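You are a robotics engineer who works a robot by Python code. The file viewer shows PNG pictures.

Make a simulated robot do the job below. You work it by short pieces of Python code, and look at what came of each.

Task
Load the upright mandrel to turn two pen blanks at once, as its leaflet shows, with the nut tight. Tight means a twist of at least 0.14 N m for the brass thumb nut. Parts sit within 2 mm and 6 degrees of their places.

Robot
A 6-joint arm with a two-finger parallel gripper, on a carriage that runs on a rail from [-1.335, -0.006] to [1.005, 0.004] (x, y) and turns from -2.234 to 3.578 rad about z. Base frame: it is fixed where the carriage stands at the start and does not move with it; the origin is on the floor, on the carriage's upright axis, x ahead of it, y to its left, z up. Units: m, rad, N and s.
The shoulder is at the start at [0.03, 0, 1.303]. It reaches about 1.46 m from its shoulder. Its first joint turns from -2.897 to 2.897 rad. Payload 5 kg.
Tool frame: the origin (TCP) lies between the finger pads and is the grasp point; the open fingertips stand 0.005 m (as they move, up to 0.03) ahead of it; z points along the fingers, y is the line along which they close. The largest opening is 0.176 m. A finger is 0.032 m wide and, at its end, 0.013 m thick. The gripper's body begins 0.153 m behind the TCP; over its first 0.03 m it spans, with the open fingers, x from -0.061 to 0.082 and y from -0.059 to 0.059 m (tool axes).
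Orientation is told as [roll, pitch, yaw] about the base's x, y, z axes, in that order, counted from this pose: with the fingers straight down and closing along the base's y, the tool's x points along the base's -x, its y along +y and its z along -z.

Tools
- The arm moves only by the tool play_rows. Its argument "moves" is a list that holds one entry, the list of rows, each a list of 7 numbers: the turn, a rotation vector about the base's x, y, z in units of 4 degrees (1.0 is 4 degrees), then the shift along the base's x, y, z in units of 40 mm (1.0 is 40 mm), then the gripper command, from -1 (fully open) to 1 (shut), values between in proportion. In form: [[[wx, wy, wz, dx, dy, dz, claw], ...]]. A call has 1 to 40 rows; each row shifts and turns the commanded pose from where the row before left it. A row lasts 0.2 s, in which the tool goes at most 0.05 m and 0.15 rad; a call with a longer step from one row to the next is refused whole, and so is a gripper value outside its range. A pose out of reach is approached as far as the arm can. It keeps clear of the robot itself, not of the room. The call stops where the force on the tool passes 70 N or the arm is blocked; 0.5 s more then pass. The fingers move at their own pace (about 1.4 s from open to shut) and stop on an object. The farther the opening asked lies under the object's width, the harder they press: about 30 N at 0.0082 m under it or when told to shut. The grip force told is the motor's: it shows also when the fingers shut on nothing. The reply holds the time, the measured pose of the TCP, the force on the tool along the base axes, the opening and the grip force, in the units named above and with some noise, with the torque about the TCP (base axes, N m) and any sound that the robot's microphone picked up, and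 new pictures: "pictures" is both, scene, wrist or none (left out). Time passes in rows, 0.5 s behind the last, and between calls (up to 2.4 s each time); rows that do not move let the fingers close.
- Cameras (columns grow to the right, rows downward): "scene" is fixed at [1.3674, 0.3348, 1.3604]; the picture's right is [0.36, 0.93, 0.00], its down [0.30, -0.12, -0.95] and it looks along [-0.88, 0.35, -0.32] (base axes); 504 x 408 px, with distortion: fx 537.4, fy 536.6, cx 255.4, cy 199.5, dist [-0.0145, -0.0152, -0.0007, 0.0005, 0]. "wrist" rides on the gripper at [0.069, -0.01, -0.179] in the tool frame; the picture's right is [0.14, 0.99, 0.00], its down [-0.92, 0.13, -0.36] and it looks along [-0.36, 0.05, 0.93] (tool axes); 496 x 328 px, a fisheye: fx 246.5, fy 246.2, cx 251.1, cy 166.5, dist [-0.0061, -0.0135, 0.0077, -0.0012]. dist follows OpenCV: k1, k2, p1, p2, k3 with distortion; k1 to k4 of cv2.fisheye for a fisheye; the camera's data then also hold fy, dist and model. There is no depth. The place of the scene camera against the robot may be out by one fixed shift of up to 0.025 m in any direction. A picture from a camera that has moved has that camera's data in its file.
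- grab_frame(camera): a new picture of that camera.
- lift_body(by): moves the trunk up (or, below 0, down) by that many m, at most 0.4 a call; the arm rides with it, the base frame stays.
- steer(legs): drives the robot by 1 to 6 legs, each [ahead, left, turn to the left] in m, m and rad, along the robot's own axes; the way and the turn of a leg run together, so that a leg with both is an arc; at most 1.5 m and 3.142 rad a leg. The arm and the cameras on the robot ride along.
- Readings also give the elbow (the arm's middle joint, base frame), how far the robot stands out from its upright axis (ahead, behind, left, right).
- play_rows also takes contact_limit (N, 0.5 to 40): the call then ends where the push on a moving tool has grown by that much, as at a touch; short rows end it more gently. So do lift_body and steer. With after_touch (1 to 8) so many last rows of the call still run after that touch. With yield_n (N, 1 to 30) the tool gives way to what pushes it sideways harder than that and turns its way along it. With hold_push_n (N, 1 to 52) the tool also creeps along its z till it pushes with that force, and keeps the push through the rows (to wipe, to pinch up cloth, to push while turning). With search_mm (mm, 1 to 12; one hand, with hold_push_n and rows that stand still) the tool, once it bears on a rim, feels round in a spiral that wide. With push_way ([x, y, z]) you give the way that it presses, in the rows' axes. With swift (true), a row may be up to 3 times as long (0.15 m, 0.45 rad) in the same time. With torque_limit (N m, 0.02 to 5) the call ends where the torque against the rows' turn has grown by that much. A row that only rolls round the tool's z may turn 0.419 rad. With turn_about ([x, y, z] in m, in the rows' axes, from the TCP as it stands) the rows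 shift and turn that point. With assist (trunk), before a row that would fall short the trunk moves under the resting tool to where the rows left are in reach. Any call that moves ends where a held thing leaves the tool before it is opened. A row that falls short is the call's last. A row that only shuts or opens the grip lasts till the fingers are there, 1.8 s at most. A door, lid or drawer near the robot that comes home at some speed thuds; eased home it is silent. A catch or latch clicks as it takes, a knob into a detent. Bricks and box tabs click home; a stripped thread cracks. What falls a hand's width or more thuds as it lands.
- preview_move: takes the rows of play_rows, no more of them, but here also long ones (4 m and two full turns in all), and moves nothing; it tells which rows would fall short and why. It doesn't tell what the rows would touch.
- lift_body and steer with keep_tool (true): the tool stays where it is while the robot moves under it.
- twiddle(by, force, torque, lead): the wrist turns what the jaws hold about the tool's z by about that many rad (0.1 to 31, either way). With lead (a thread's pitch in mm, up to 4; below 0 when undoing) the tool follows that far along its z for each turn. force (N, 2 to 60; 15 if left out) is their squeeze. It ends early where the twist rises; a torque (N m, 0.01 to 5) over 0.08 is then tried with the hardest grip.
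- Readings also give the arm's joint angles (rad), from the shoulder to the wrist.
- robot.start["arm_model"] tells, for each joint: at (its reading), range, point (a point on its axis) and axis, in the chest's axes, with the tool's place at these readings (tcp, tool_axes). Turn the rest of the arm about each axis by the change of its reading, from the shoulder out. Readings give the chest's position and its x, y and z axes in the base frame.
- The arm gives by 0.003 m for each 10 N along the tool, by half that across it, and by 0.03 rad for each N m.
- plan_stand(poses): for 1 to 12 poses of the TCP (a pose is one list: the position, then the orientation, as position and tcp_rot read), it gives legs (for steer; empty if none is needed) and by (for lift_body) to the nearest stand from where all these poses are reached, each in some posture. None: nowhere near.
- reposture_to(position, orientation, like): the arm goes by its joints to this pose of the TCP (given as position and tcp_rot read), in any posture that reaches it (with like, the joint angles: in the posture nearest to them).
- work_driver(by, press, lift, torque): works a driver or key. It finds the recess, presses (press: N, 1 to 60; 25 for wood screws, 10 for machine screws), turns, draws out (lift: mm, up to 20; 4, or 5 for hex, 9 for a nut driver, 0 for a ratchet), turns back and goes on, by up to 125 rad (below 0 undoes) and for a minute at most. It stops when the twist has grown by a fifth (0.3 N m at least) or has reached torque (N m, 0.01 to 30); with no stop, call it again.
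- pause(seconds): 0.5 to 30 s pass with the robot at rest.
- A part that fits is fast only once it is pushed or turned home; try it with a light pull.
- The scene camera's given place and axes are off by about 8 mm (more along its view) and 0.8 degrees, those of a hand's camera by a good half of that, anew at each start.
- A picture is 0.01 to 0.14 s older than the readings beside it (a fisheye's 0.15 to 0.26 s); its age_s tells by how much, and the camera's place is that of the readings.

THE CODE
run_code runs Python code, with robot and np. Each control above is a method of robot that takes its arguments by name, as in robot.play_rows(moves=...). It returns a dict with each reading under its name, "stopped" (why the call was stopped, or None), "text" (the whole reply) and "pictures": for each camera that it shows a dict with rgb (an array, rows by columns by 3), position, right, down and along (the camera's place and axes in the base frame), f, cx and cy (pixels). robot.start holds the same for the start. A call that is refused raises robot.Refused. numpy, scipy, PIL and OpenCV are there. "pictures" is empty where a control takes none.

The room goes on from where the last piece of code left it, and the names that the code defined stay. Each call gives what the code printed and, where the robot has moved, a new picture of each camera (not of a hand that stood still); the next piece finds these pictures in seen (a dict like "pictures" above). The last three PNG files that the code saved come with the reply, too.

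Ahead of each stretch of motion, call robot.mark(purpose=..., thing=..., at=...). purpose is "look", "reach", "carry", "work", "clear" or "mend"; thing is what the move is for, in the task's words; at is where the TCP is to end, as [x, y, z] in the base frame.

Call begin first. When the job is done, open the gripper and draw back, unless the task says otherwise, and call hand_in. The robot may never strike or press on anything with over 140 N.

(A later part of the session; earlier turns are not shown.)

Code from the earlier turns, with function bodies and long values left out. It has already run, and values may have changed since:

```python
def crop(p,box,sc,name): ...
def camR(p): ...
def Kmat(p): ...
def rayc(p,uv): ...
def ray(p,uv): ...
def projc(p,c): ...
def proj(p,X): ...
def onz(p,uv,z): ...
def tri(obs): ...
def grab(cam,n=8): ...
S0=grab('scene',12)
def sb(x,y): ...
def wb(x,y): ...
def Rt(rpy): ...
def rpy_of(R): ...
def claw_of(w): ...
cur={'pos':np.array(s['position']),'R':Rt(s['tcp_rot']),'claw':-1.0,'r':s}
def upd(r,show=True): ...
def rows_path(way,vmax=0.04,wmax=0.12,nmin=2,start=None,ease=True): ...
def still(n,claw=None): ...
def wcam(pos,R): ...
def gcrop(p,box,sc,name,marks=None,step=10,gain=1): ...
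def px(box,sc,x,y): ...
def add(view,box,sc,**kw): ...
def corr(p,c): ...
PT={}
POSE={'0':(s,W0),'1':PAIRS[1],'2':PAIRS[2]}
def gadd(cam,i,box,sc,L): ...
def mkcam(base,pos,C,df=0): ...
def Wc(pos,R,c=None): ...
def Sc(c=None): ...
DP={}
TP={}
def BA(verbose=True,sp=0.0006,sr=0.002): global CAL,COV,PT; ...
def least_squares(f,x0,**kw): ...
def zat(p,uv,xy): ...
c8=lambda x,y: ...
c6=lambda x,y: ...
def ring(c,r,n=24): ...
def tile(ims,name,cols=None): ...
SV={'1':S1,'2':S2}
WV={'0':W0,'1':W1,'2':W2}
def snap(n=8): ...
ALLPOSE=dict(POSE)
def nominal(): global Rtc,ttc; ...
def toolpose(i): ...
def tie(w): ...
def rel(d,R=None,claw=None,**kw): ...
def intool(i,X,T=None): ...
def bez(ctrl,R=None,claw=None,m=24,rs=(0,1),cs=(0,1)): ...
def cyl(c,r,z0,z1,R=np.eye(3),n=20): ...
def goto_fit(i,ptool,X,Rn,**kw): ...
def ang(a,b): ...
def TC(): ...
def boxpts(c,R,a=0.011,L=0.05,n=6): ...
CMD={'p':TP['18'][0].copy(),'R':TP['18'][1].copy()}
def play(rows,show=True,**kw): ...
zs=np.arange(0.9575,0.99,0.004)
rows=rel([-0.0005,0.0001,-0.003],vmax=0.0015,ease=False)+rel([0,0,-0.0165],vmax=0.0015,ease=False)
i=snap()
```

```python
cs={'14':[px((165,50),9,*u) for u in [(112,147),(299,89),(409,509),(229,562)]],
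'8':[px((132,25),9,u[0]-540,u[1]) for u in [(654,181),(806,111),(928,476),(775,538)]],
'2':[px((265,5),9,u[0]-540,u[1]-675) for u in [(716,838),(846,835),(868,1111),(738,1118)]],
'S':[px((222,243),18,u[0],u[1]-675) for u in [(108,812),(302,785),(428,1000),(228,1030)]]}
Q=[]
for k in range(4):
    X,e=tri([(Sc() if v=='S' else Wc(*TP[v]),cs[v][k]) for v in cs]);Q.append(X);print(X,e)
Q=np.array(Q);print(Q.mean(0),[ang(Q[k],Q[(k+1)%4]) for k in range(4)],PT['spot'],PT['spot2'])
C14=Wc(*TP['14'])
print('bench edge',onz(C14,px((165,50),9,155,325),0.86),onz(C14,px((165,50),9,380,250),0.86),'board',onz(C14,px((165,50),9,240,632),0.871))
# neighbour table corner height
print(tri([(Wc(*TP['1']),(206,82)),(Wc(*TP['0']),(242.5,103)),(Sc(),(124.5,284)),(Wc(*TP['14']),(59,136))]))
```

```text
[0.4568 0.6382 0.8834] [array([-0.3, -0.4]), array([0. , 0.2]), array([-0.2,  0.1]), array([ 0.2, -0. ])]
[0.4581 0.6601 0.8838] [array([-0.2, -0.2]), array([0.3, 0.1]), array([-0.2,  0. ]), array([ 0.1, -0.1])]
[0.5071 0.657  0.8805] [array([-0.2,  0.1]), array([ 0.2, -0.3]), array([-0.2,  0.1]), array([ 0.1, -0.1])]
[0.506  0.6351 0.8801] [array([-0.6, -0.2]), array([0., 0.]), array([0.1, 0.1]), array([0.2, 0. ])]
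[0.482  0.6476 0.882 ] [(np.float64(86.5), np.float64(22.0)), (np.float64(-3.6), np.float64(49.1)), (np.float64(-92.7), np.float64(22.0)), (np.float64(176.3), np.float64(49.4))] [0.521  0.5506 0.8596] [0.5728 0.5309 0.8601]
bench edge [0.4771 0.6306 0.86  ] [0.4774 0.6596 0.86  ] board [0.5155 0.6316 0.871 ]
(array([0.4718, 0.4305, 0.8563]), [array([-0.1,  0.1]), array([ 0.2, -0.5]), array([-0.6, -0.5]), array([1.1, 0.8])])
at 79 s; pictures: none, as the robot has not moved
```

```python
yawP=np.radians(-3.4);th=np.radians(35)
Rg=Rt([0,th,yawP]);Rf=Rt([0,th-np.pi/2,0.012])
cP=np.array([0.482,0.6476,0.871])
g=cP+[-0.002,0,0.0015]-Rg@[0,0,0.0286];pre=g-Rg@[0,0,0.04]
p0=cur['pos']
w1=bez([p0+[-0.01,0.004,0.04],(0.66,0.69,1.03),g-Rg@[0,0,0.11],pre],R=Rg,rs=(0.3,0.92))
rows1=rows_path(w1,vmax=0.03,wmax=0.1)
cT=(cP-g)@Rg
h=PT['tip']+[0,0,0.025+0.012]-Rf@cT;f=np.r_[PT['tip'][:2],0.9655+0.025]-Rf@cT
print(g,pre,h,f,len(rows1))
rows2=rows_path([(g,Rg,None),(g+[0,0,0.08],Rg,None),(h,Rf,None),(f,Rf,None)],start=(pre,Rg,0),vmax=0.05,wmax=0.15,ease=False)
print(robot.preview_move(moves=[rows1+rows2])['text'])
```

```text
[0.4964 0.6466 0.8959] [0.5193 0.6453 0.9287] [0.7454 0.6605 1.085 ] [0.7454 0.6605 1.0049] 12
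every row is in reach
at 79 s; pictures: scene, wrist
```

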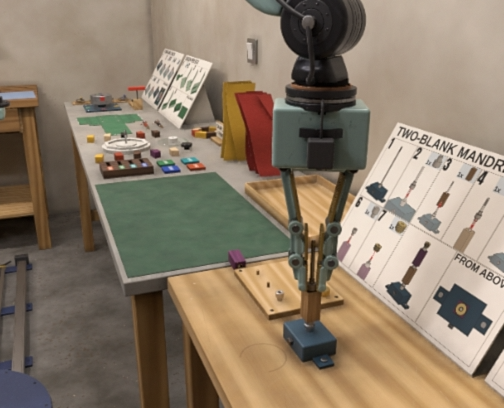

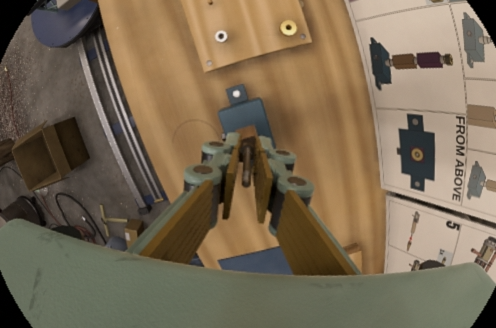

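```python
for pp,RR,_ in w1[::3]+[(g,Rg,0)]: print(((PT['tip']-pp)@RR).round(3),end=' ')
print()
ok=all((lambda t: t[0]<-0.10 or t[2]>-0.13)((PT['tip']-pp)@RR) for pp,RR,_ in w1+[(g,Rg,0)]);print(ok)
if ok:
    robot.mark(purpose="clear",thing="middle bushing",at=[0.73,0.67,1.01])
    r=play([[0,0,0,0,0,0.002/0.04,1.0]]+still(1,claw_of(0.04)),show=False)
    robot.mark(purpose="reach",thing="purple pen blank",at=g.tolist())
    cur['pos'],cur['R']=CMD['p'].copy(),CMD['R'].copy();p0=cur['pos']
    r=play(rows_path(bez([p0+[-0.01,0.004,0.04],(0.66,0.69,1.03),g-Rg@[0,0,0.11],pre],R=Rg,rs=(0.3,0.92)),vmax=0.026,wmax=0.08))
    i=snap()
    gcrop(WV[i],(130,90,370,270),5,'a.png',marks=proj(Wc(*toolpose(i)),list(PT.values())+list(Q)))
    gcrop(SV[i],(205,190,305,300),9,'b.png',marks=proj(Sc(),list(PT.values())))
```

```text
[-0.002  0.    -0.036] [-0.02   0.004 -0.023] [-0.047  0.013 -0.017] [-0.08   0.022 -0.028] [-0.112  0.03  -0.055] [-0.137  0.035 -0.097] [-0.149  0.035 -0.149] [-0.143  0.029 -0.204] [-0.144  0.031 -0.269] 
True
t: 83.0
position: [0.5204, 0.6452, 0.9289]
tcp_rot: [-0.007, 0.616, -0.061]
ft_force: [0.0, 0.4, -0.5]
moment: [0.04, -0.03, -0.01]
width: 0.04
grip_force: 0.0
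joint angles: [-0.75, 1.127, 0.0, 1.346, 0.466, 1.169, 0.513]
joints allow a turn about the tool's z of: [2.443, -3.491]
chest position: [0.0007, -0.0005, 1.3024]
cmd [0.5193 0.6453 0.9287] [-0.      0.6109 -0.0593]
snap 21 [0.5204 0.6451 0.929 ] [-0.0061  0.6149 -0.0602]
at 83 s; pictures: scene, wrist, a.png, b.png
```

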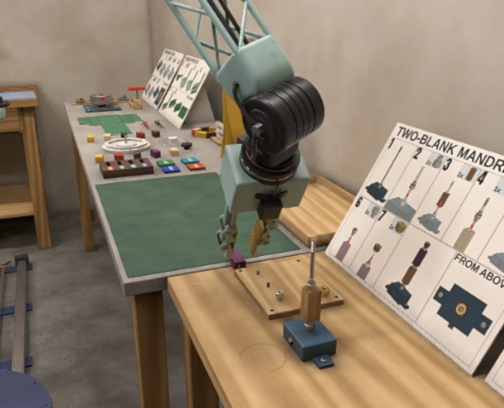

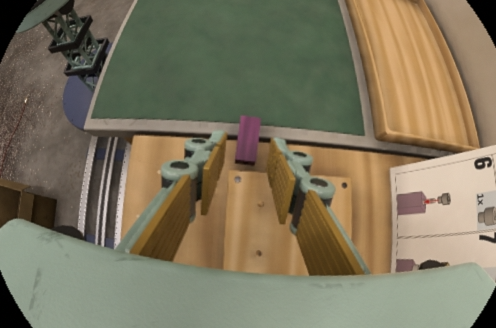

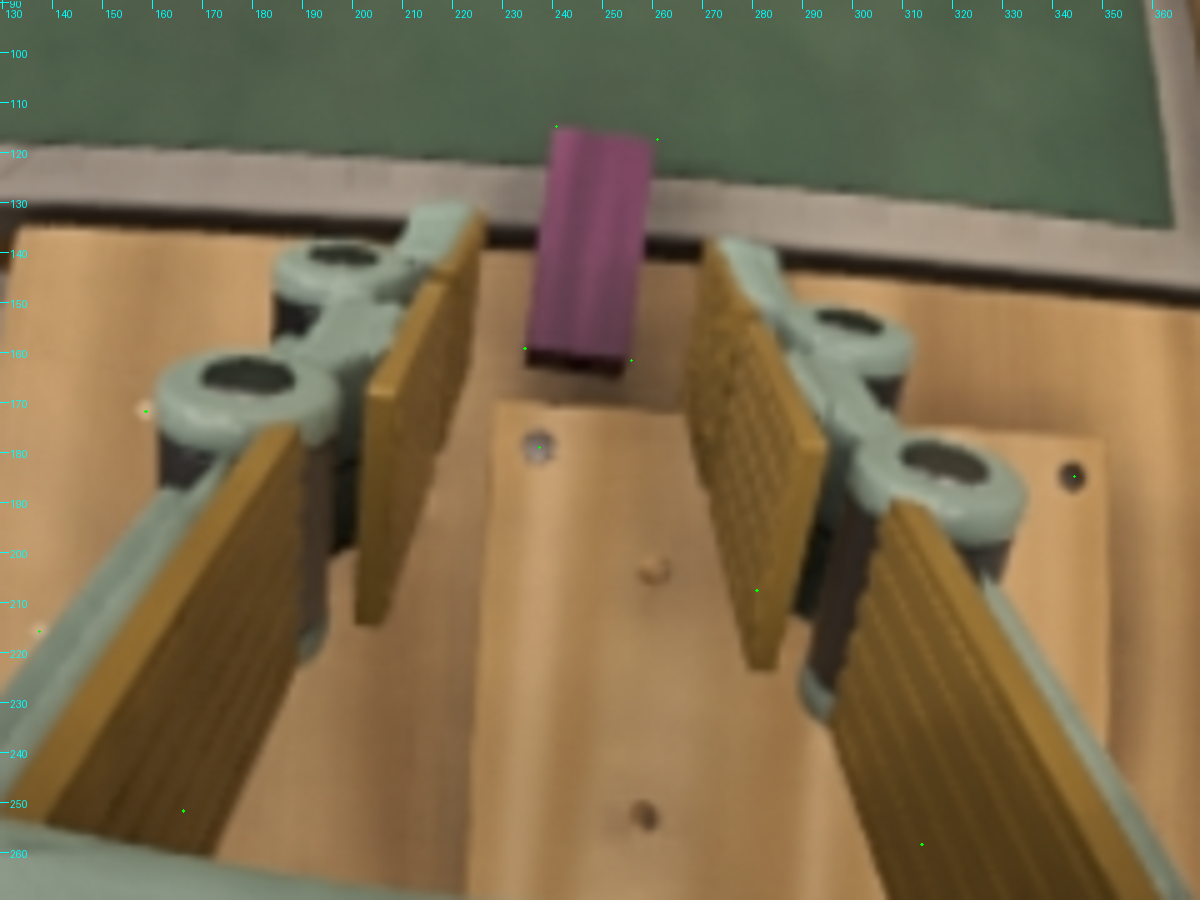

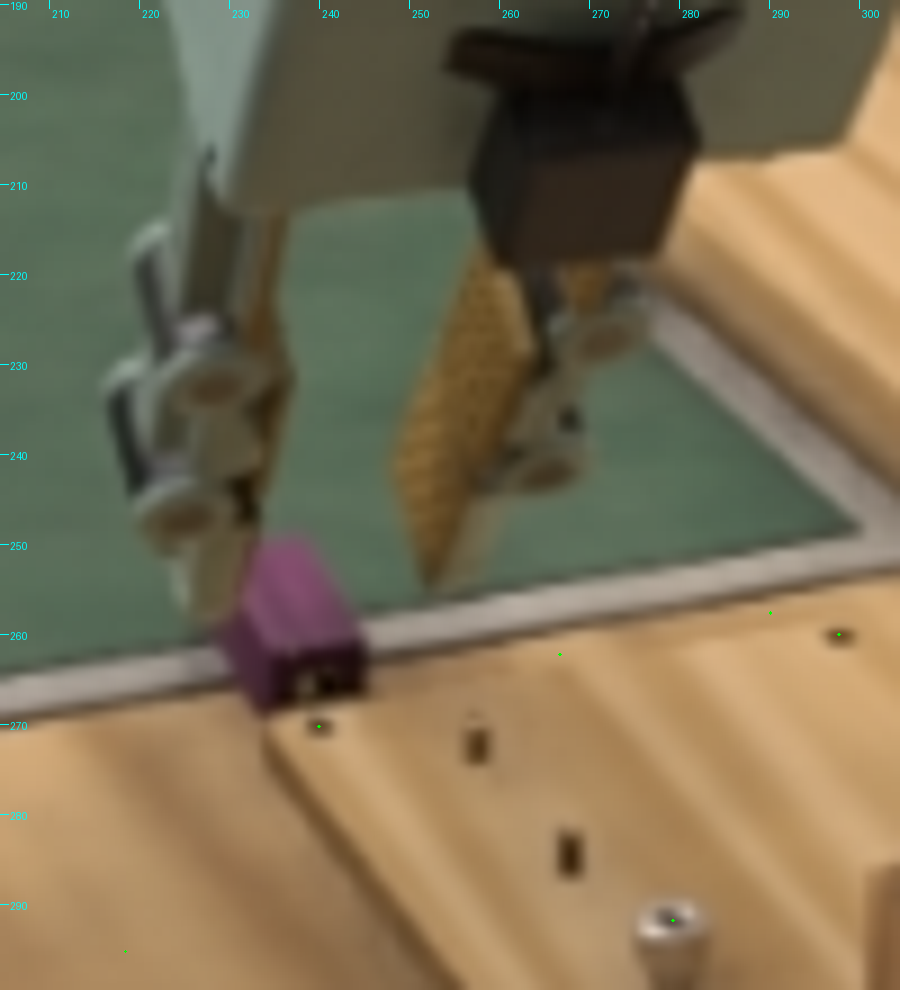

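```python
POSE['21']=ALLPOSE['21']
add('W21',(130,90),5,h1=(538,446),h3=(1072,476),spot=(145,410),spot2=(39,631))
gadd('S','21',(205,190),9,[('A40',-1,-1,212,388),('A40',-1,1,601,343),('B40',-1,-1,183,520),('B40',-1,1,543,475)])
BA(False,sp=0.0008);p,R=TP['21'];print(p,rpy_of(R),DP['21']*1000,PT['tip'],PT['spot'])
q=[onz(Wc(p,R),px((130,90),5,*u),0.882) for u in [(553,126),(657,138),(632,361),(526,348)]];print(np.mean(q,0),[ang(q[k],q[(k+1)%4]) for k in range(4)])
def fromcmd(way,**kw): return rows_path(way,start=(CMD['p'].copy(),CMD['R'].copy(),cur['claw']),**kw)
if np.linalg.norm(np.mean(q,0)[:2]-cP[:2])<0.002:
    r=play(fromcmd([(g,Rg,claw_of(0.033))],vmax=0.006),contact_limit=5)
    if not r['stopped']: r=play(still(2,1.0))
    i=snap()
    tile([gcrop(WV[i],(210,110,286,196),8,None,gain=1.4),gcrop(SV[i],(200,205,276,291),8,None,gain=1.2)],'b.png')
```

```text
cal [-0.0012  0.0104  0.0023  0.0006  0.0018 -0.01   -0.0205 -0.0009 -0.0058  0.0136  0.0009 -0.0183 -0.0038  0.0014] 
sd  [0.0013 0.0008 0.0008 0.0003 0.0001 0.0008 0.0016 0.0012 0.0009 0.003  0.0017 0.002  0.0017 0.0041] rms 0.7359694439104657
[0.5204 0.6448 0.9286] [-0.0022  0.6151 -0.0585] [ 0.0358 -0.6636 -0.4432  3.1803 -0.1624 -0.5864] [0.7702 0.661  1.0336] [0.521  0.5505 0.8599]
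[0.482  0.6474 0.882 ] [(np.float64(88.0), np.float64(22.7)), (np.float64(-3.6), np.float64(50.7)), (np.float64(-93.0), np.float64(21.8)), (np.float64(177.5), np.float64(50.3))]
t: 85.2
position: [0.4973, 0.6479, 0.8961]
tcp_rot: [-0.007, 0.616, -0.061]
ft_force: [-0.1, 0.9, -0.2]
moment: [0.01, 0.05, 0.01]
width: 0.0343
grip_force: 0.0
joint angles: [-0.768, 1.15, 0.0, 1.384, 0.489, 1.112, 0.492]
joints allow a turn about the tool's z of: [2.443, -3.491]
chest position: [0.0008, -0.0004, 1.3023]
cmd [0.4964 0.6466 0.8959] [-0.      0.6109 -0.0593]
t: 86.2
position: [0.4971, 0.6478, 0.8963]
tcp_rot: [-0.005, 0.618, -0.06]
ft_force: [0.3, 0.5, 0.1]
mean force: [0.01, -0.04, 0.19]
moment: [-0.02, 0.01, 0.03]
width: 0.0218
grip_force: 29.2
joint angles: [-0.768, 1.148, 0.0, 1.384, 0.489, 1.112, 0.492]
joints allow a turn about the tool's z of: [2.443, -3.491]
chest position: [0.0007, -0.0004, 1.3024]
cmd [0.4964 0.6466 0.8959] [-0.      0.6109 -0.0593]
snap 22 [0.4965 0.645  0.8951] [-0.0044  0.6167 -0.0582]
at 86 s; pictures: scene, wrist, b.png
```

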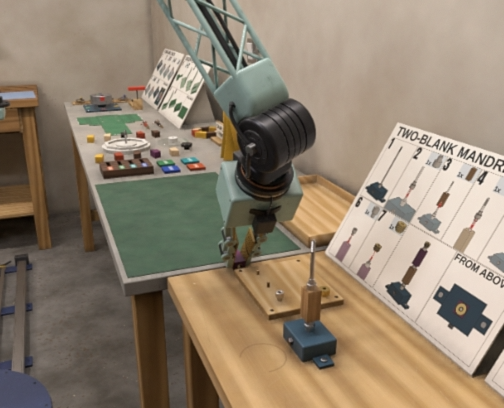

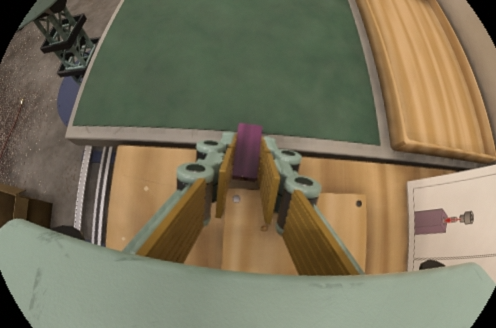

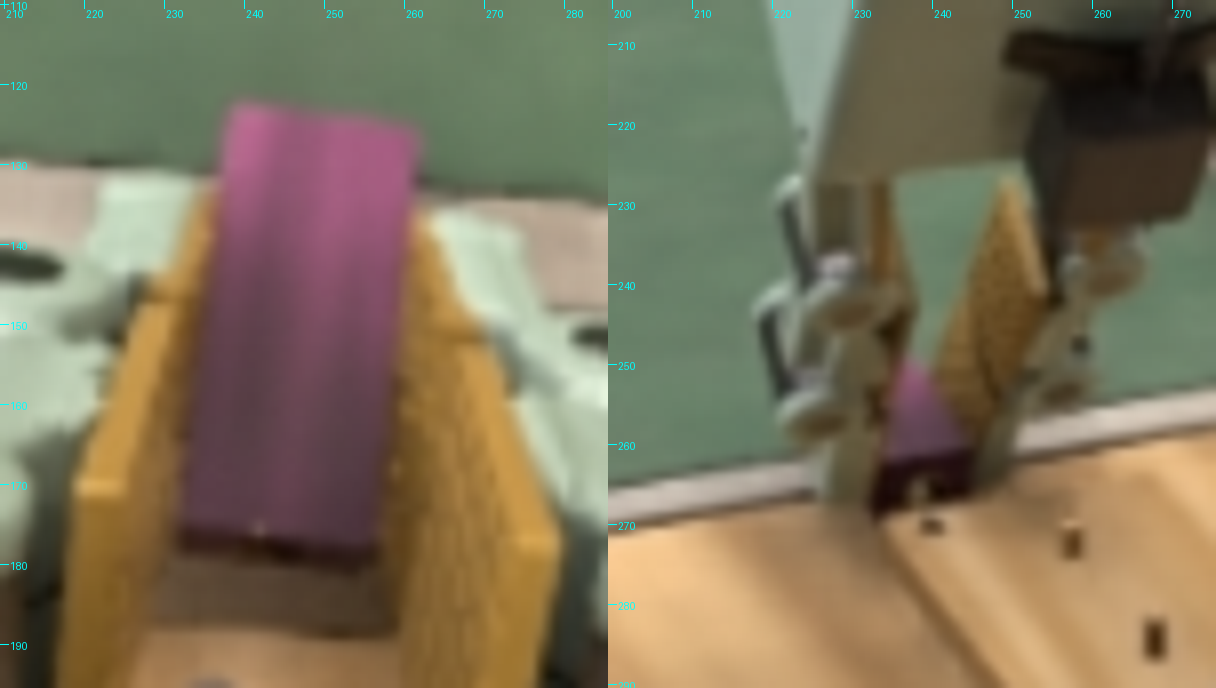

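```python
pg_=np.array([0.4970,0.6465,0.8957]);Rg_=Rt([0,0.6165,-0.059])
cT=(np.array([0.482,0.6474,0.871])-pg_)@Rg_;cT[1]=0;aT=np.array([1,0,0.])@Rt([0,0.6165,0]);print(cT,aT)
Rf=Rt([0,0.6165-np.pi/2,0.012]);print(Rf@aT)
h=PT['tip']+[0,0,0.025+0.014]-Rf@cT
robot.mark(purpose="carry",thing="purple pen blank",at=[*map(float,h[:2]),1.005])
cur['pos'],cur['R']=CMD['p'].copy(),CMD['R'].copy();p0=cur['pos']
w=bez([p0+[0,0,0.07],p0+[0.01,0,0.16],(0.64,0.655,1.125),h],R=Rf,rs=(0.1,0.92))
rows=rows_path(w,vmax=0.028,wmax=0.11)+rows_path([(h-[0,0,0.006],Rf,None)],start=(h,Rf,1.0),vmax=0.002,ease=False)
print(len(rows),robot.preview_move(moves=[rows])['text'])
r=play(rows)
i=snap()
gcrop(WV[i],(130,0,370,220),4.5,'a.png',marks=proj(Wc(*toolpose(i)),list(PT.values())))
gcrop(SV[i],(255,145,355,295),8,'b.png',marks=proj(Sc(),list(PT.values())))
```

```text
[-0.002   0.      0.0288] [-0.8159  0.     -0.5782]
[0. 0. 1.]
23 every row is in reach
t: 91.3
position: [0.7447, 0.6622, 1.0811]
tcp_rot: [-0.008, -0.953, 0.016]
ft_force: [0.4, -0.1, -0.7]
moment: [-0.01, -0.01, -0.02]
width: 0.0218
grip_force: 30.0
joint angles: [-0.979, 0.901, 0.0, 1.759, -1.773, 0.757, 2.545]
joints allow a turn about the tool's z of: [0.349, -5.585]
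chest position: [0.0006, -0.0005, 1.3024]
cmd [0.7455 0.6607 1.0817] [ 0.     -0.9543  0.012 ]
snap 23 [0.7435 0.6614 1.0829] [-0.0099 -0.9523  0.0174]
at 91 s; pictures: scene, wrist, a.png, b.png
```

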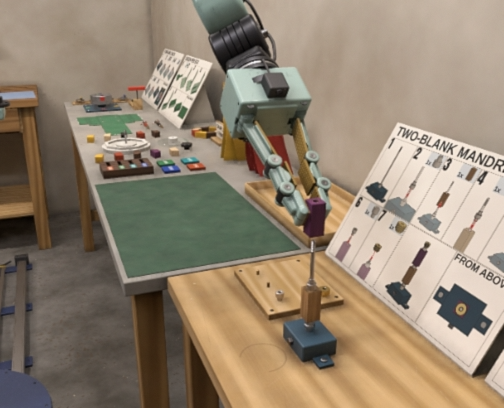

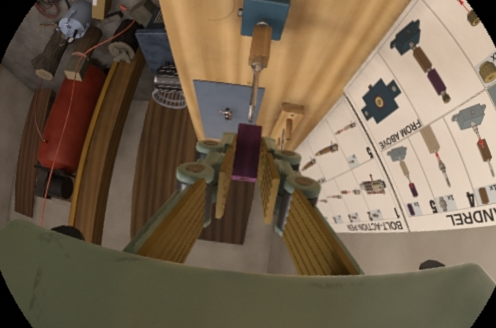

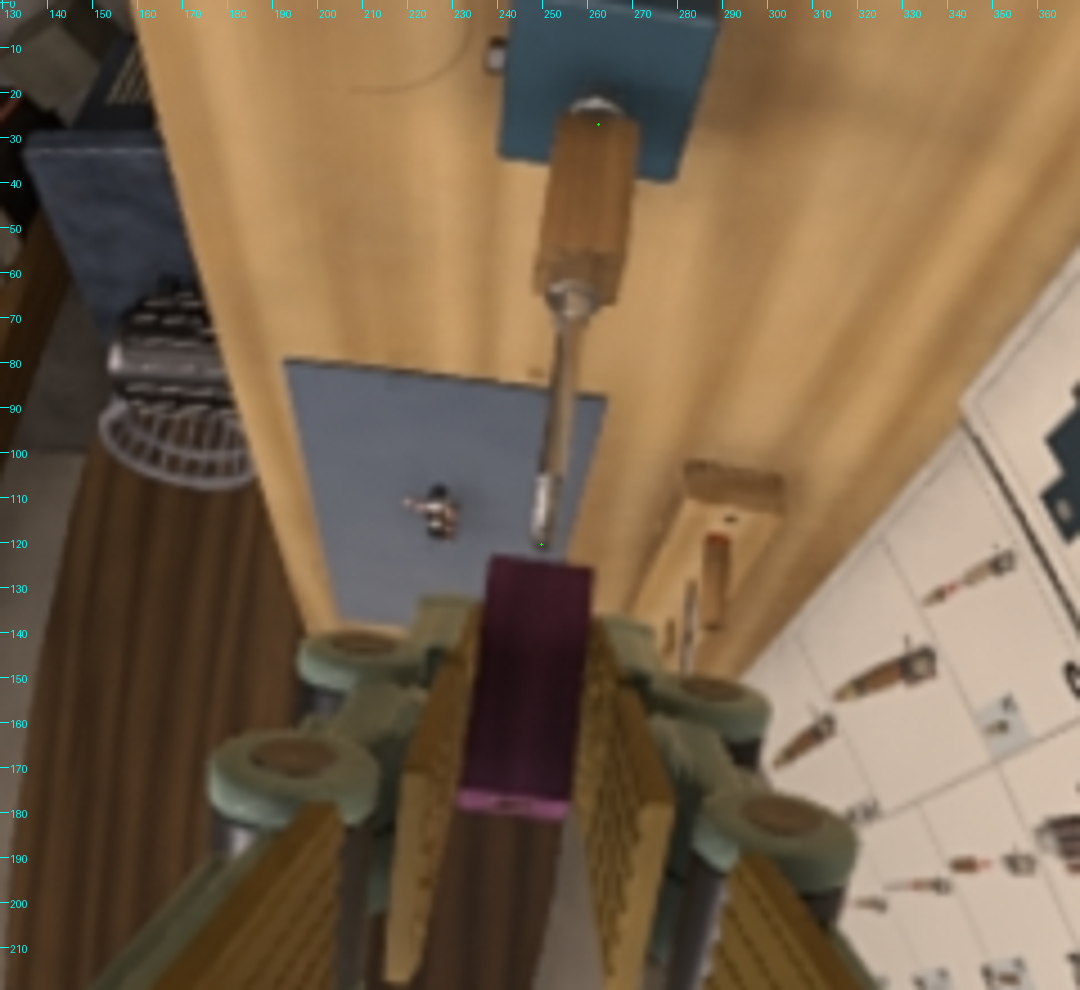

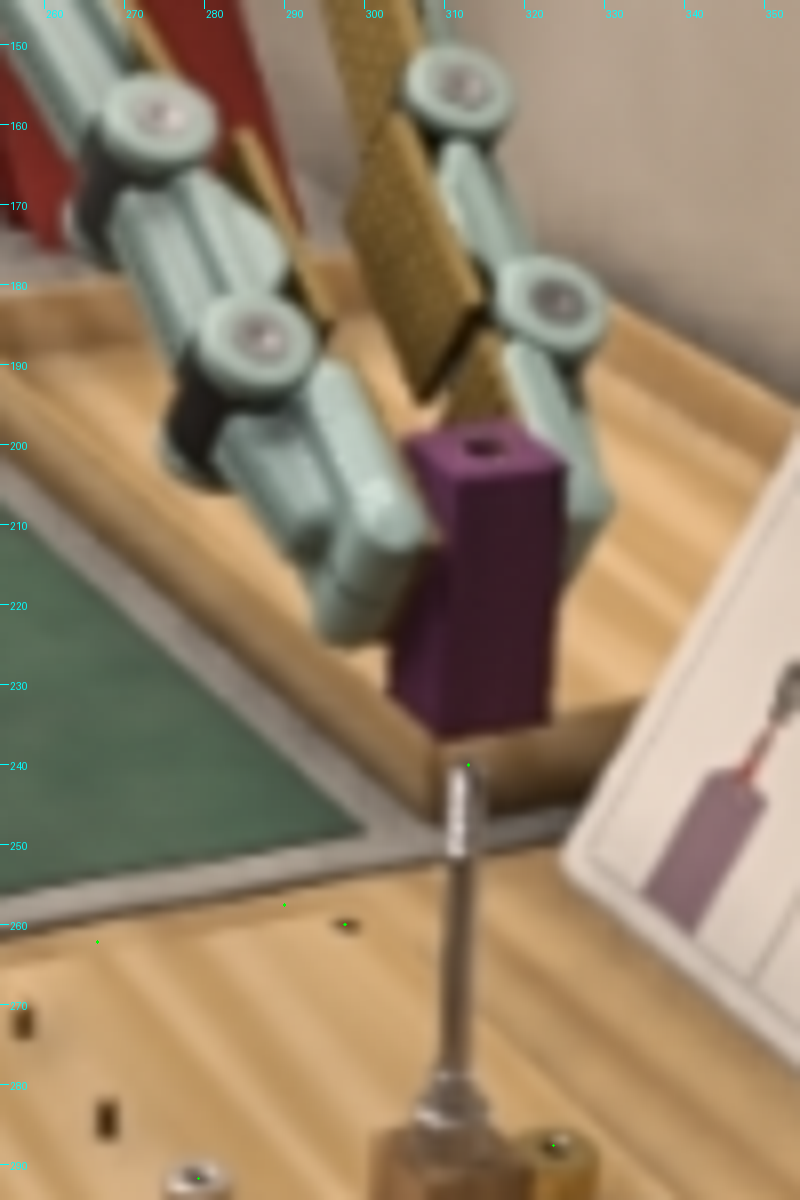

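```python
POSE['23']=ALLPOSE['23']
add('W23',(130,0),4.5,tip=(541,542),collar=(594,122))
gadd('S','23',(255,145),8,[('A22',-1,-1,161,117),('A22',-1,1,462,88),('B22',-1,-1,259,336),('B22',-1,1,554,301)])
BA(False,sp=0.0008);p,R=TP['23'];print(p,rpy_of(R),DP['23']*1000,PT['tip'])
RbT=np.c_[np.cross([0,1,0],aT),[0,1,0],aT]
c=p+R@cT;Rb=R@RbT;print(c,Rb[:,2],c-0.025*Rb[:,2]-PT['tip'])
M=np.r_[boxpts(c,Rb),[PT['tip'],c+0.025*Rb[:,2]],[PT['tip']-[0,0,z] for z in (0.01,0.02,0.03,0.04)]]
tile([gcrop(WV['23'],(222,90,277,190),11,None,marks=proj(Wc(p,R),M),gain=1.6),gcrop(SV['23'],(295,192,332,253),18,None,marks=proj(Sc(),M),gain=1.2)],'a.png')
```

```text
cal [-0.001   0.0104  0.003   0.0004  0.002  -0.0098 -0.0197 -0.0002 -0.0055  0.0135  0.0004 -0.019  -0.0038  0.0012] 
sd  [0.0013 0.0008 0.0007 0.0003 0.0001 0.0007 0.0015 0.0011 0.0009 0.003  0.0017 0.0019 0.0016 0.0041] rms 0.7406051357398024
[0.744  0.6616 1.0825] [-0.0045 -0.9536  0.0131] [ 0.41   -0.1884 -0.4677  3.0463 -1.3084  0.1146] [0.7703 0.6611 1.0333]
[0.7687 0.6618 1.0675] [0.0007 0.0026 1.    ] [-0.0016  0.0007  0.0091]
at 91 s; pictures: a.png
```

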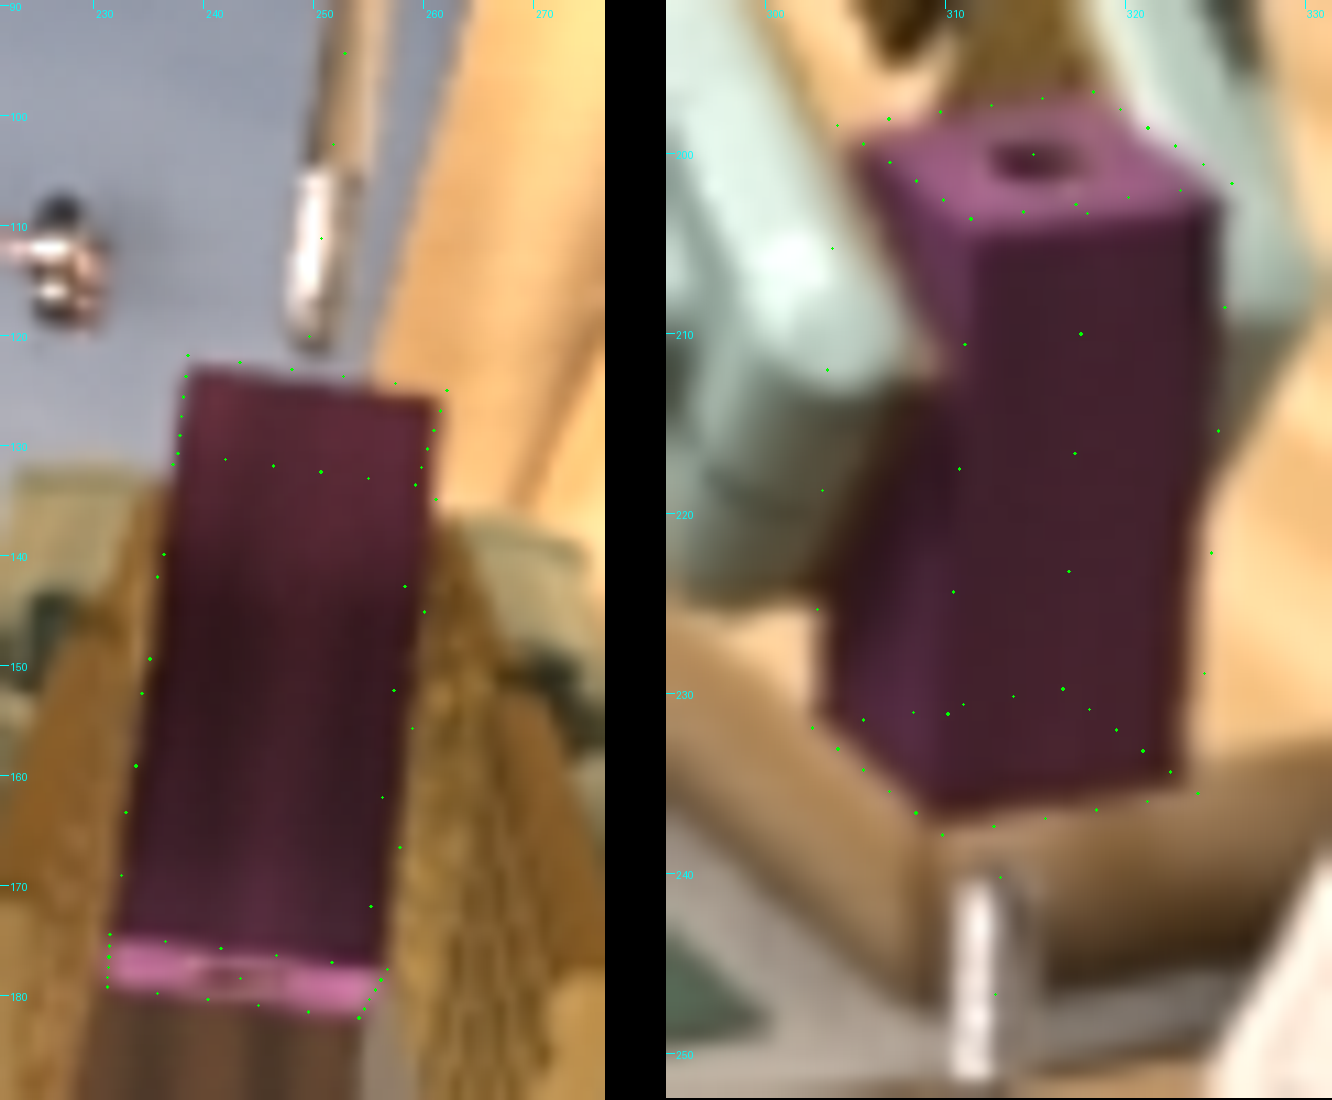

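```python
c0=CMD['p'].copy()
r=play(fromcmd([(c0+[0.0011,-0.0005,-0.005],None,None),(c0+[0.0011,-0.0005,-0.028],None,None)],vmax=0.003)+still(2),contact_limit=5)
```

```text
t: 94.2
position: [0.7451, 0.6615, 1.0537]
tcp_rot: [-0.006, -0.953, 0.016]
ft_force: [0.0, 0.0, -0.4]
mean force: [0.07, -0.14, -0.33]
moment: [0.0, 0.01, 0.01]
width: 0.0218
grip_force: 29.5
joint angles: [-0.977, 0.939, 0.0, 1.752, -1.808, 0.764, 2.592]
joints allow a turn about the tool's z of: [0.349, -5.585]
chest position: [0.0007, -0.0004, 1.3024]
cmd [0.7466 0.6602 1.0537] [ 0.     -0.9543  0.012 ]
at 94 s; pictures: scene, wrist
```

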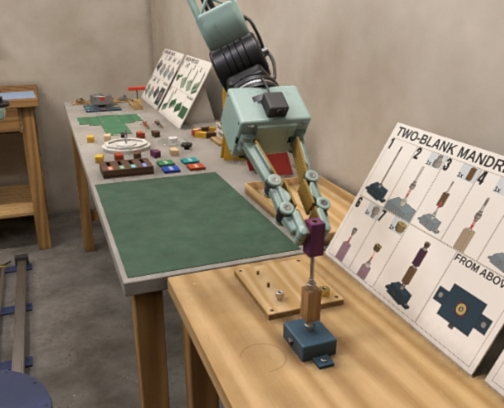

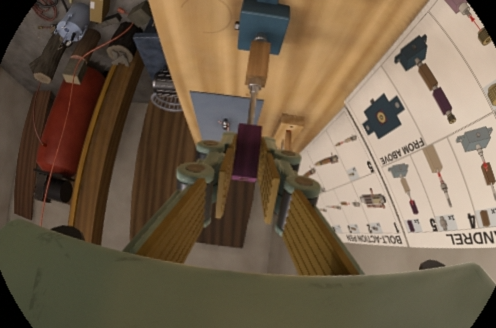

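```python
rows=rel([0,0,-0.037],vmax=0.005,ease=False)+rel([0,0,-0.014],vmax=0.0015,ease=False)
r=play(rows+still(2),contact_limit=7)
i=snap()
zs=np.arange(0.9575,1.035,0.004)
tile([gcrop(WV[i],(215,90,285,215),9,None,gain=1.5),gcrop(SV[i],(280,230,340,306),14,None,gain=1.2,marks=proj(Sc(),[np.r_[PT['collar'][:2],z] for z in (0.9575,0.9655,0.973,1.0155,1.023)]))],'a.png')
```

```text
t: 98.7
position: [0.7464, 0.6608, 1.0053]
tcp_rot: [-0.004, -0.959, 0.013]
ft_force: [0.1, -0.3, 0.9]
mean force: [0.55, 0.07, 6.73]
moment: [0.02, -0.05, 0.04]
width: 0.0218
grip_force: 29.2
joint angles: [-0.977, 1.004, 0.0, 1.744, -1.868, 0.785, 2.674]
joints allow a turn about the tool's z of: [0.349, -5.585]
chest position: [0.0007, -0.0004, 1.3023]
stopped in row 20: the force on the tool changed by as much as was asked; the commanded pose now lies on the row's line, as far along as the tool got
cmd [0.7466 0.6602 1.0053] [ 0.     -0.9543  0.012 ]
snap 24 [0.746  0.6608 1.0054] [ 0.     -0.9605  0.0088]
at 99 s; pictures: scene, wrist, a.png
```

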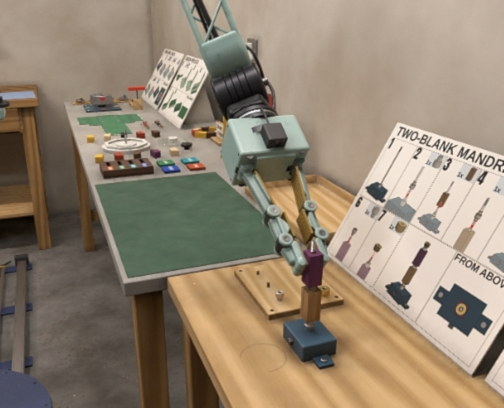

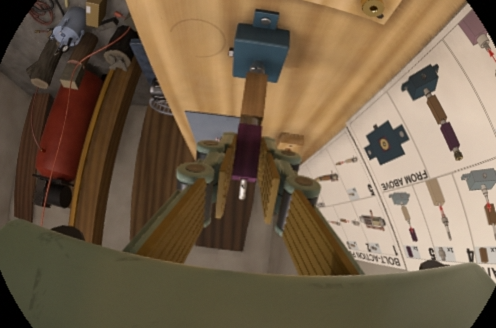

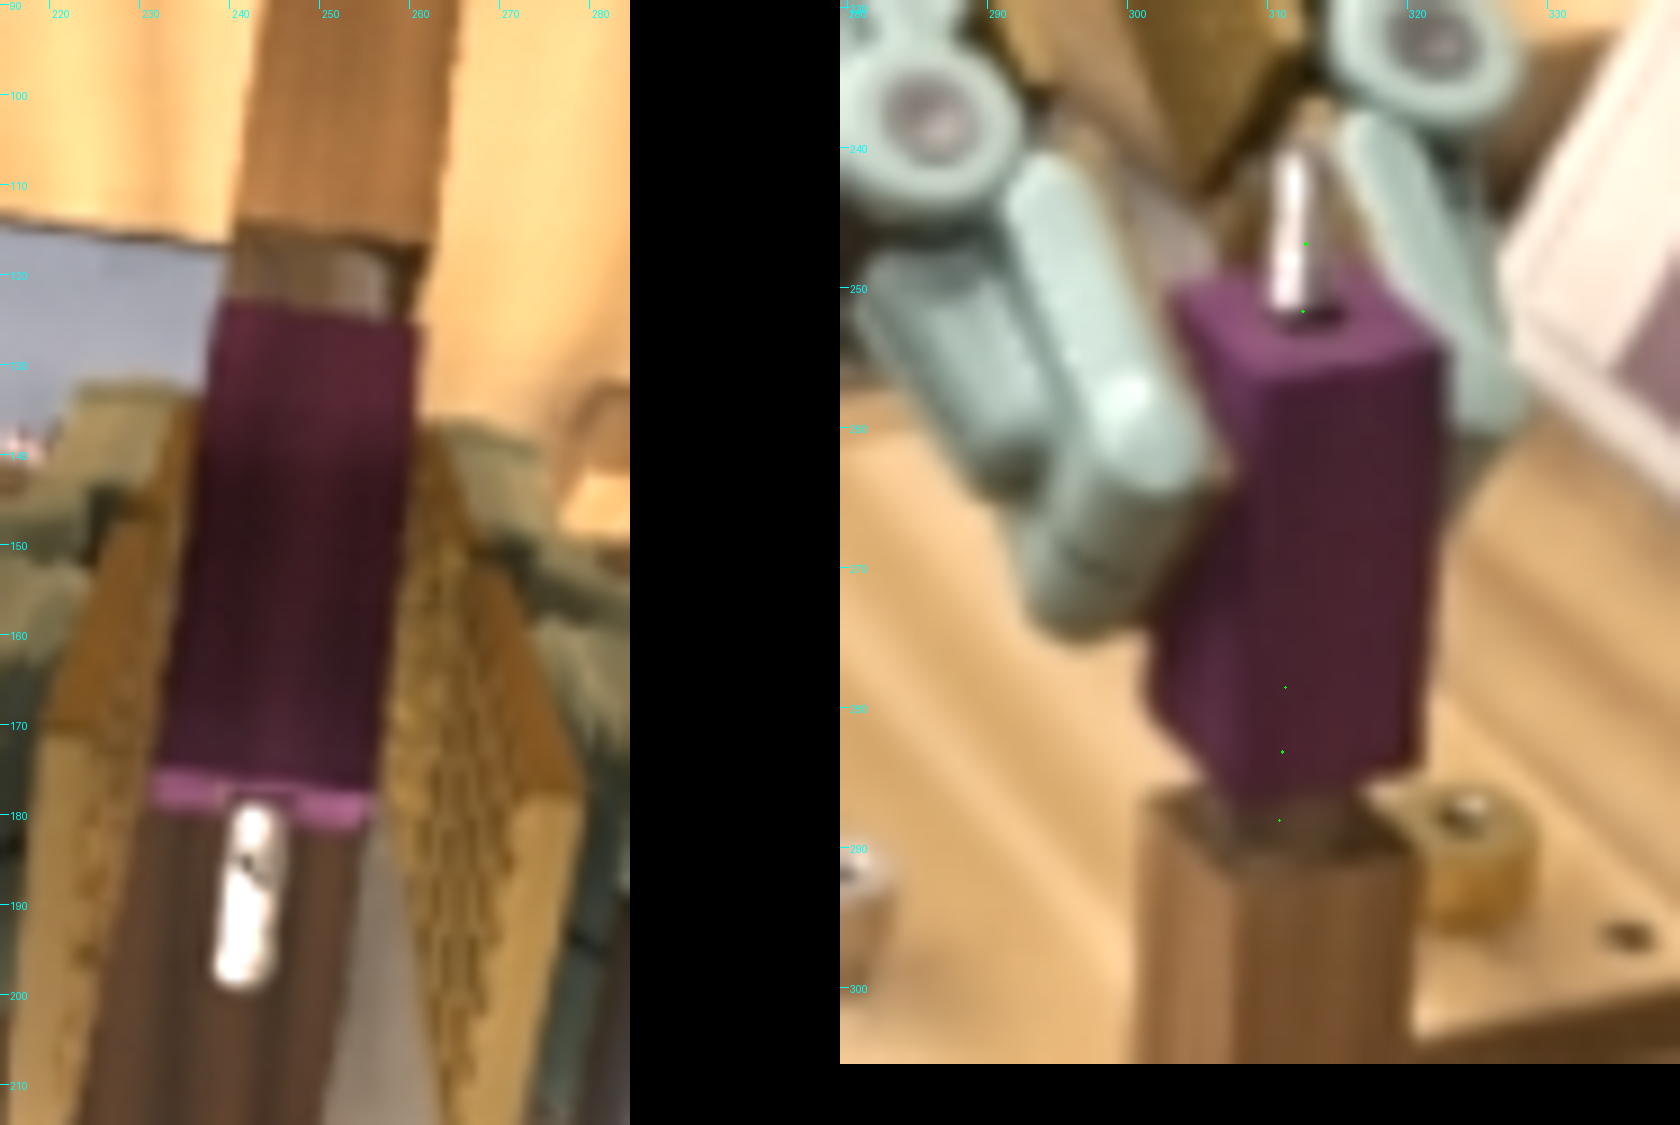

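```python
robot.mark(purpose="clear",thing="purple pen blank",at=[0.70,0.661,1.02])
r=play(still(1,claw_of(0.04)),show=False)
g=np.r_[PT['b3'][:2],0.9088]
robot.mark(purpose="reach",thing="top bushing",at=g.tolist())
cur['pos'],cur['R']=CMD['p'].copy(),CMD['R'].copy();p0=cur['pos']
Rn=Rt([0,0,-0.42])
w=bez([p0+[-0.05,0,0.025],g+[0,0,0.12],g+[0,0,0.03]],R=Rn,rs=(0.22,0.95),claw=claw_of(0.024),cs=(0.55,0.8))
rows=rows_path(w,vmax=0.022,wmax=0.12)+rows_path([(g+[0,0,0.022],Rn,None)],start=(w[-1][0],Rn,w[-1][2]),vmax=0.004,ease=False)
print(len(rows),robot.preview_move(moves=[rows])['text'],PT['b3'])
r=play(rows)
i=snap()
gcrop(WV[i],(140,10,360,230),5,'a.png',marks=proj(Wc(*toolpose(i)),list(PT.values())))
gcrop(SV[i],(235,200,345,340),7,'b.png',marks=proj(Sc(),list(PT.values())))
```

```text
16 every row is in reach [0.65   0.6655 0.8868]
t: 102.8
position: [0.6508, 0.6651, 0.9315]
tcp_rot: [-0.005, -0.004, -0.42]
ft_force: [0.4, 0.4, -0.5]
moment: [-0.05, 0.03, 0.04]
width: 0.0246
grip_force: 0.1
joint angles: [-0.822, 1.028, 0.0, 1.429, -0.009, 0.686, 1.25]
joints allow a turn about the tool's z of: [1.745, -4.189]
chest position: [0.0008, -0.0002, 1.3023]
cmd [0.65   0.6655 0.9308] [-0.    0.   -0.42]
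snap 25 [0.6514 0.6655 0.9301] [-0.0046 -0.0032 -0.4206]
at 103 s; pictures: scene, wrist, a.png, b.png
```

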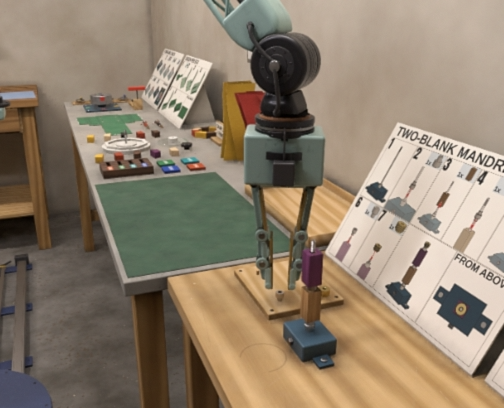

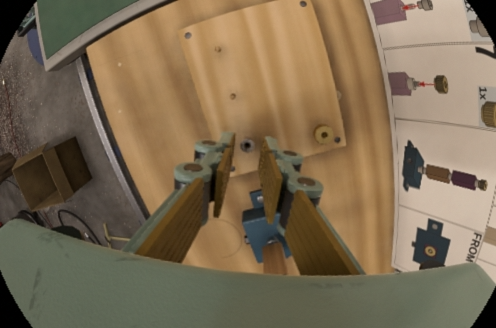

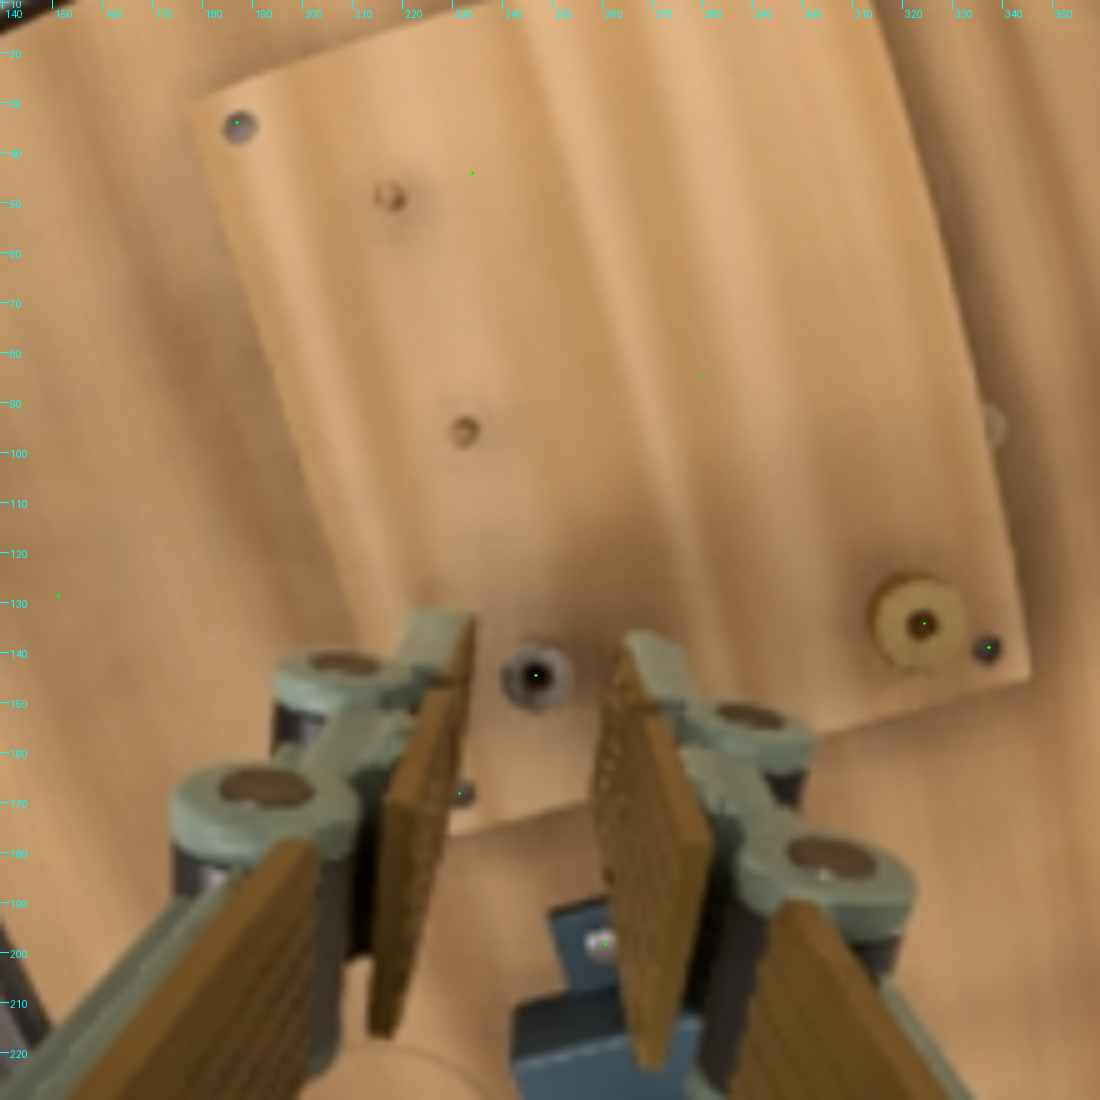

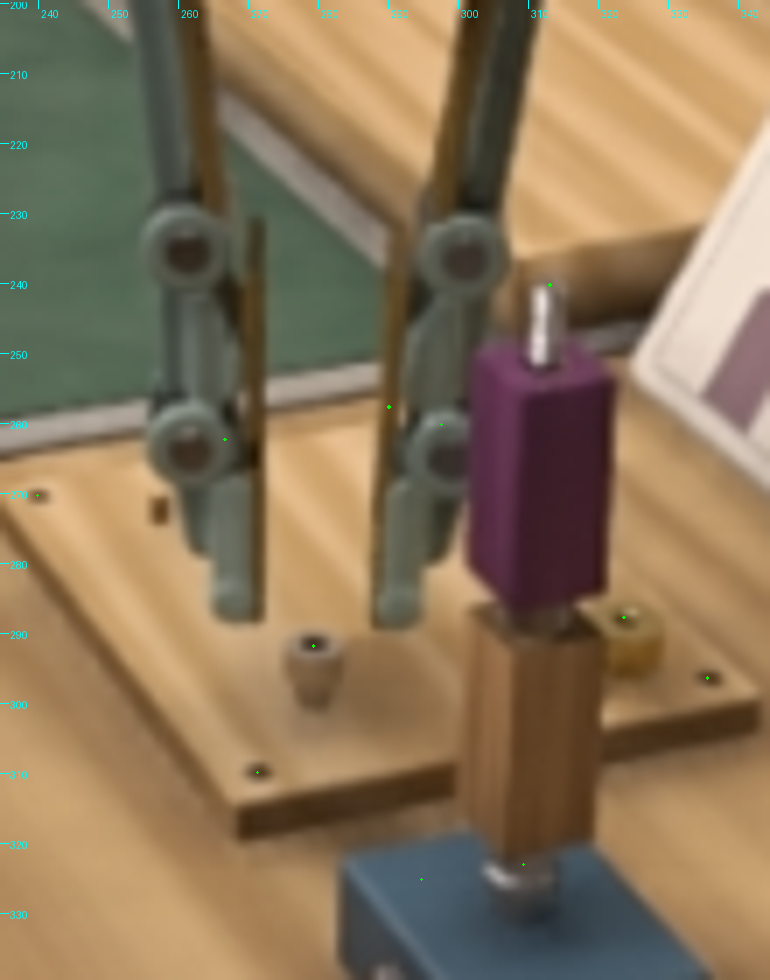

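```python
POSE['25']=ALLPOSE['25']
add('W25',(140,10),5,b3=(537,678),nut=(922,624),h1=(240,127),h4=(987,648),sc1=(603,945))
gadd('S','25',(235,200),7,[('A25',-1,-1,186,254),('A25',-1,1,464,261),('B25',-1,-1,189,450)])
BA(False,sp=0.0008);p,R=TP['25'];print(p,rpy_of(R),intool('25',PT['b3']))
r=play(fromcmd([(g+[-0.0004,0.0002,0],None,None)],vmax=0.005),contact_limit=5)
if not r['stopped']: r=play(still(2,1.0))
i=snap()
tile([gcrop(WV[i],(226,126,270,176),14,None,gain=1.8),gcrop(SV[i],(257,260,301,310),14,None,gain=1.2)],'b.png')
```

```text
cal [-0.0004  0.0104  0.0028  0.0004  0.002  -0.0099 -0.0205 -0.0002 -0.0052  0.013   0.0006 -0.0185 -0.0038  0.0007] 
sd  [0.0013 0.0008 0.0007 0.0003 0.0001 0.0007 0.0015 0.0011 0.0008 0.003  0.0017 0.0019 0.0016 0.0041] rms 0.7577113920056585
[0.6509 0.6656 0.9305] [-0.0035 -0.0007 -0.4201] [ 0.0009 -0.0003  0.0438]
t: 104.7
position: [0.6488, 0.667, 0.9086]
tcp_rot: [-0.005, -0.006, -0.42]
ft_force: [0.6, -0.6, 1.4]
moment: [-0.04, 0.02, 0.02]
width: 0.0246
grip_force: 0.1
joint angles: [-0.824, 1.054, 0.0, 1.426, -0.009, 0.665, 1.251]
joints allow a turn about the tool's z of: [1.745, -4.189]
chest position: [0.0007, -0.0003, 1.3024]
cmd [0.6496 0.6657 0.9088] [-0.    0.   -0.42]
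t: 105.6
position: [0.6488, 0.6668, 0.9086]
tcp_rot: [-0.003, -0.006, -0.42]
ft_force: [-0.1, 0.2, -1.6]
mean force: [-0.33, -0.29, -0.09]
moment: [0.02, -0.03, -0.05]
width: 0.0142
grip_force: 30.5
joint angles: [-0.824, 1.052, 0.0, 1.428, -0.01, 0.663, 1.251]
joints allow a turn about the tool's z of: [1.745, -4.189]
chest position: [0.0007, -0.0005, 1.3024]
cmd [0.6496 0.6657 0.9088] [-0.    0.   -0.42]
snap 26 [0.6488 0.6666 0.9085] [-0.0026 -0.0033 -0.4204]
at 106 s; pictures: scene, wrist, b.png
```

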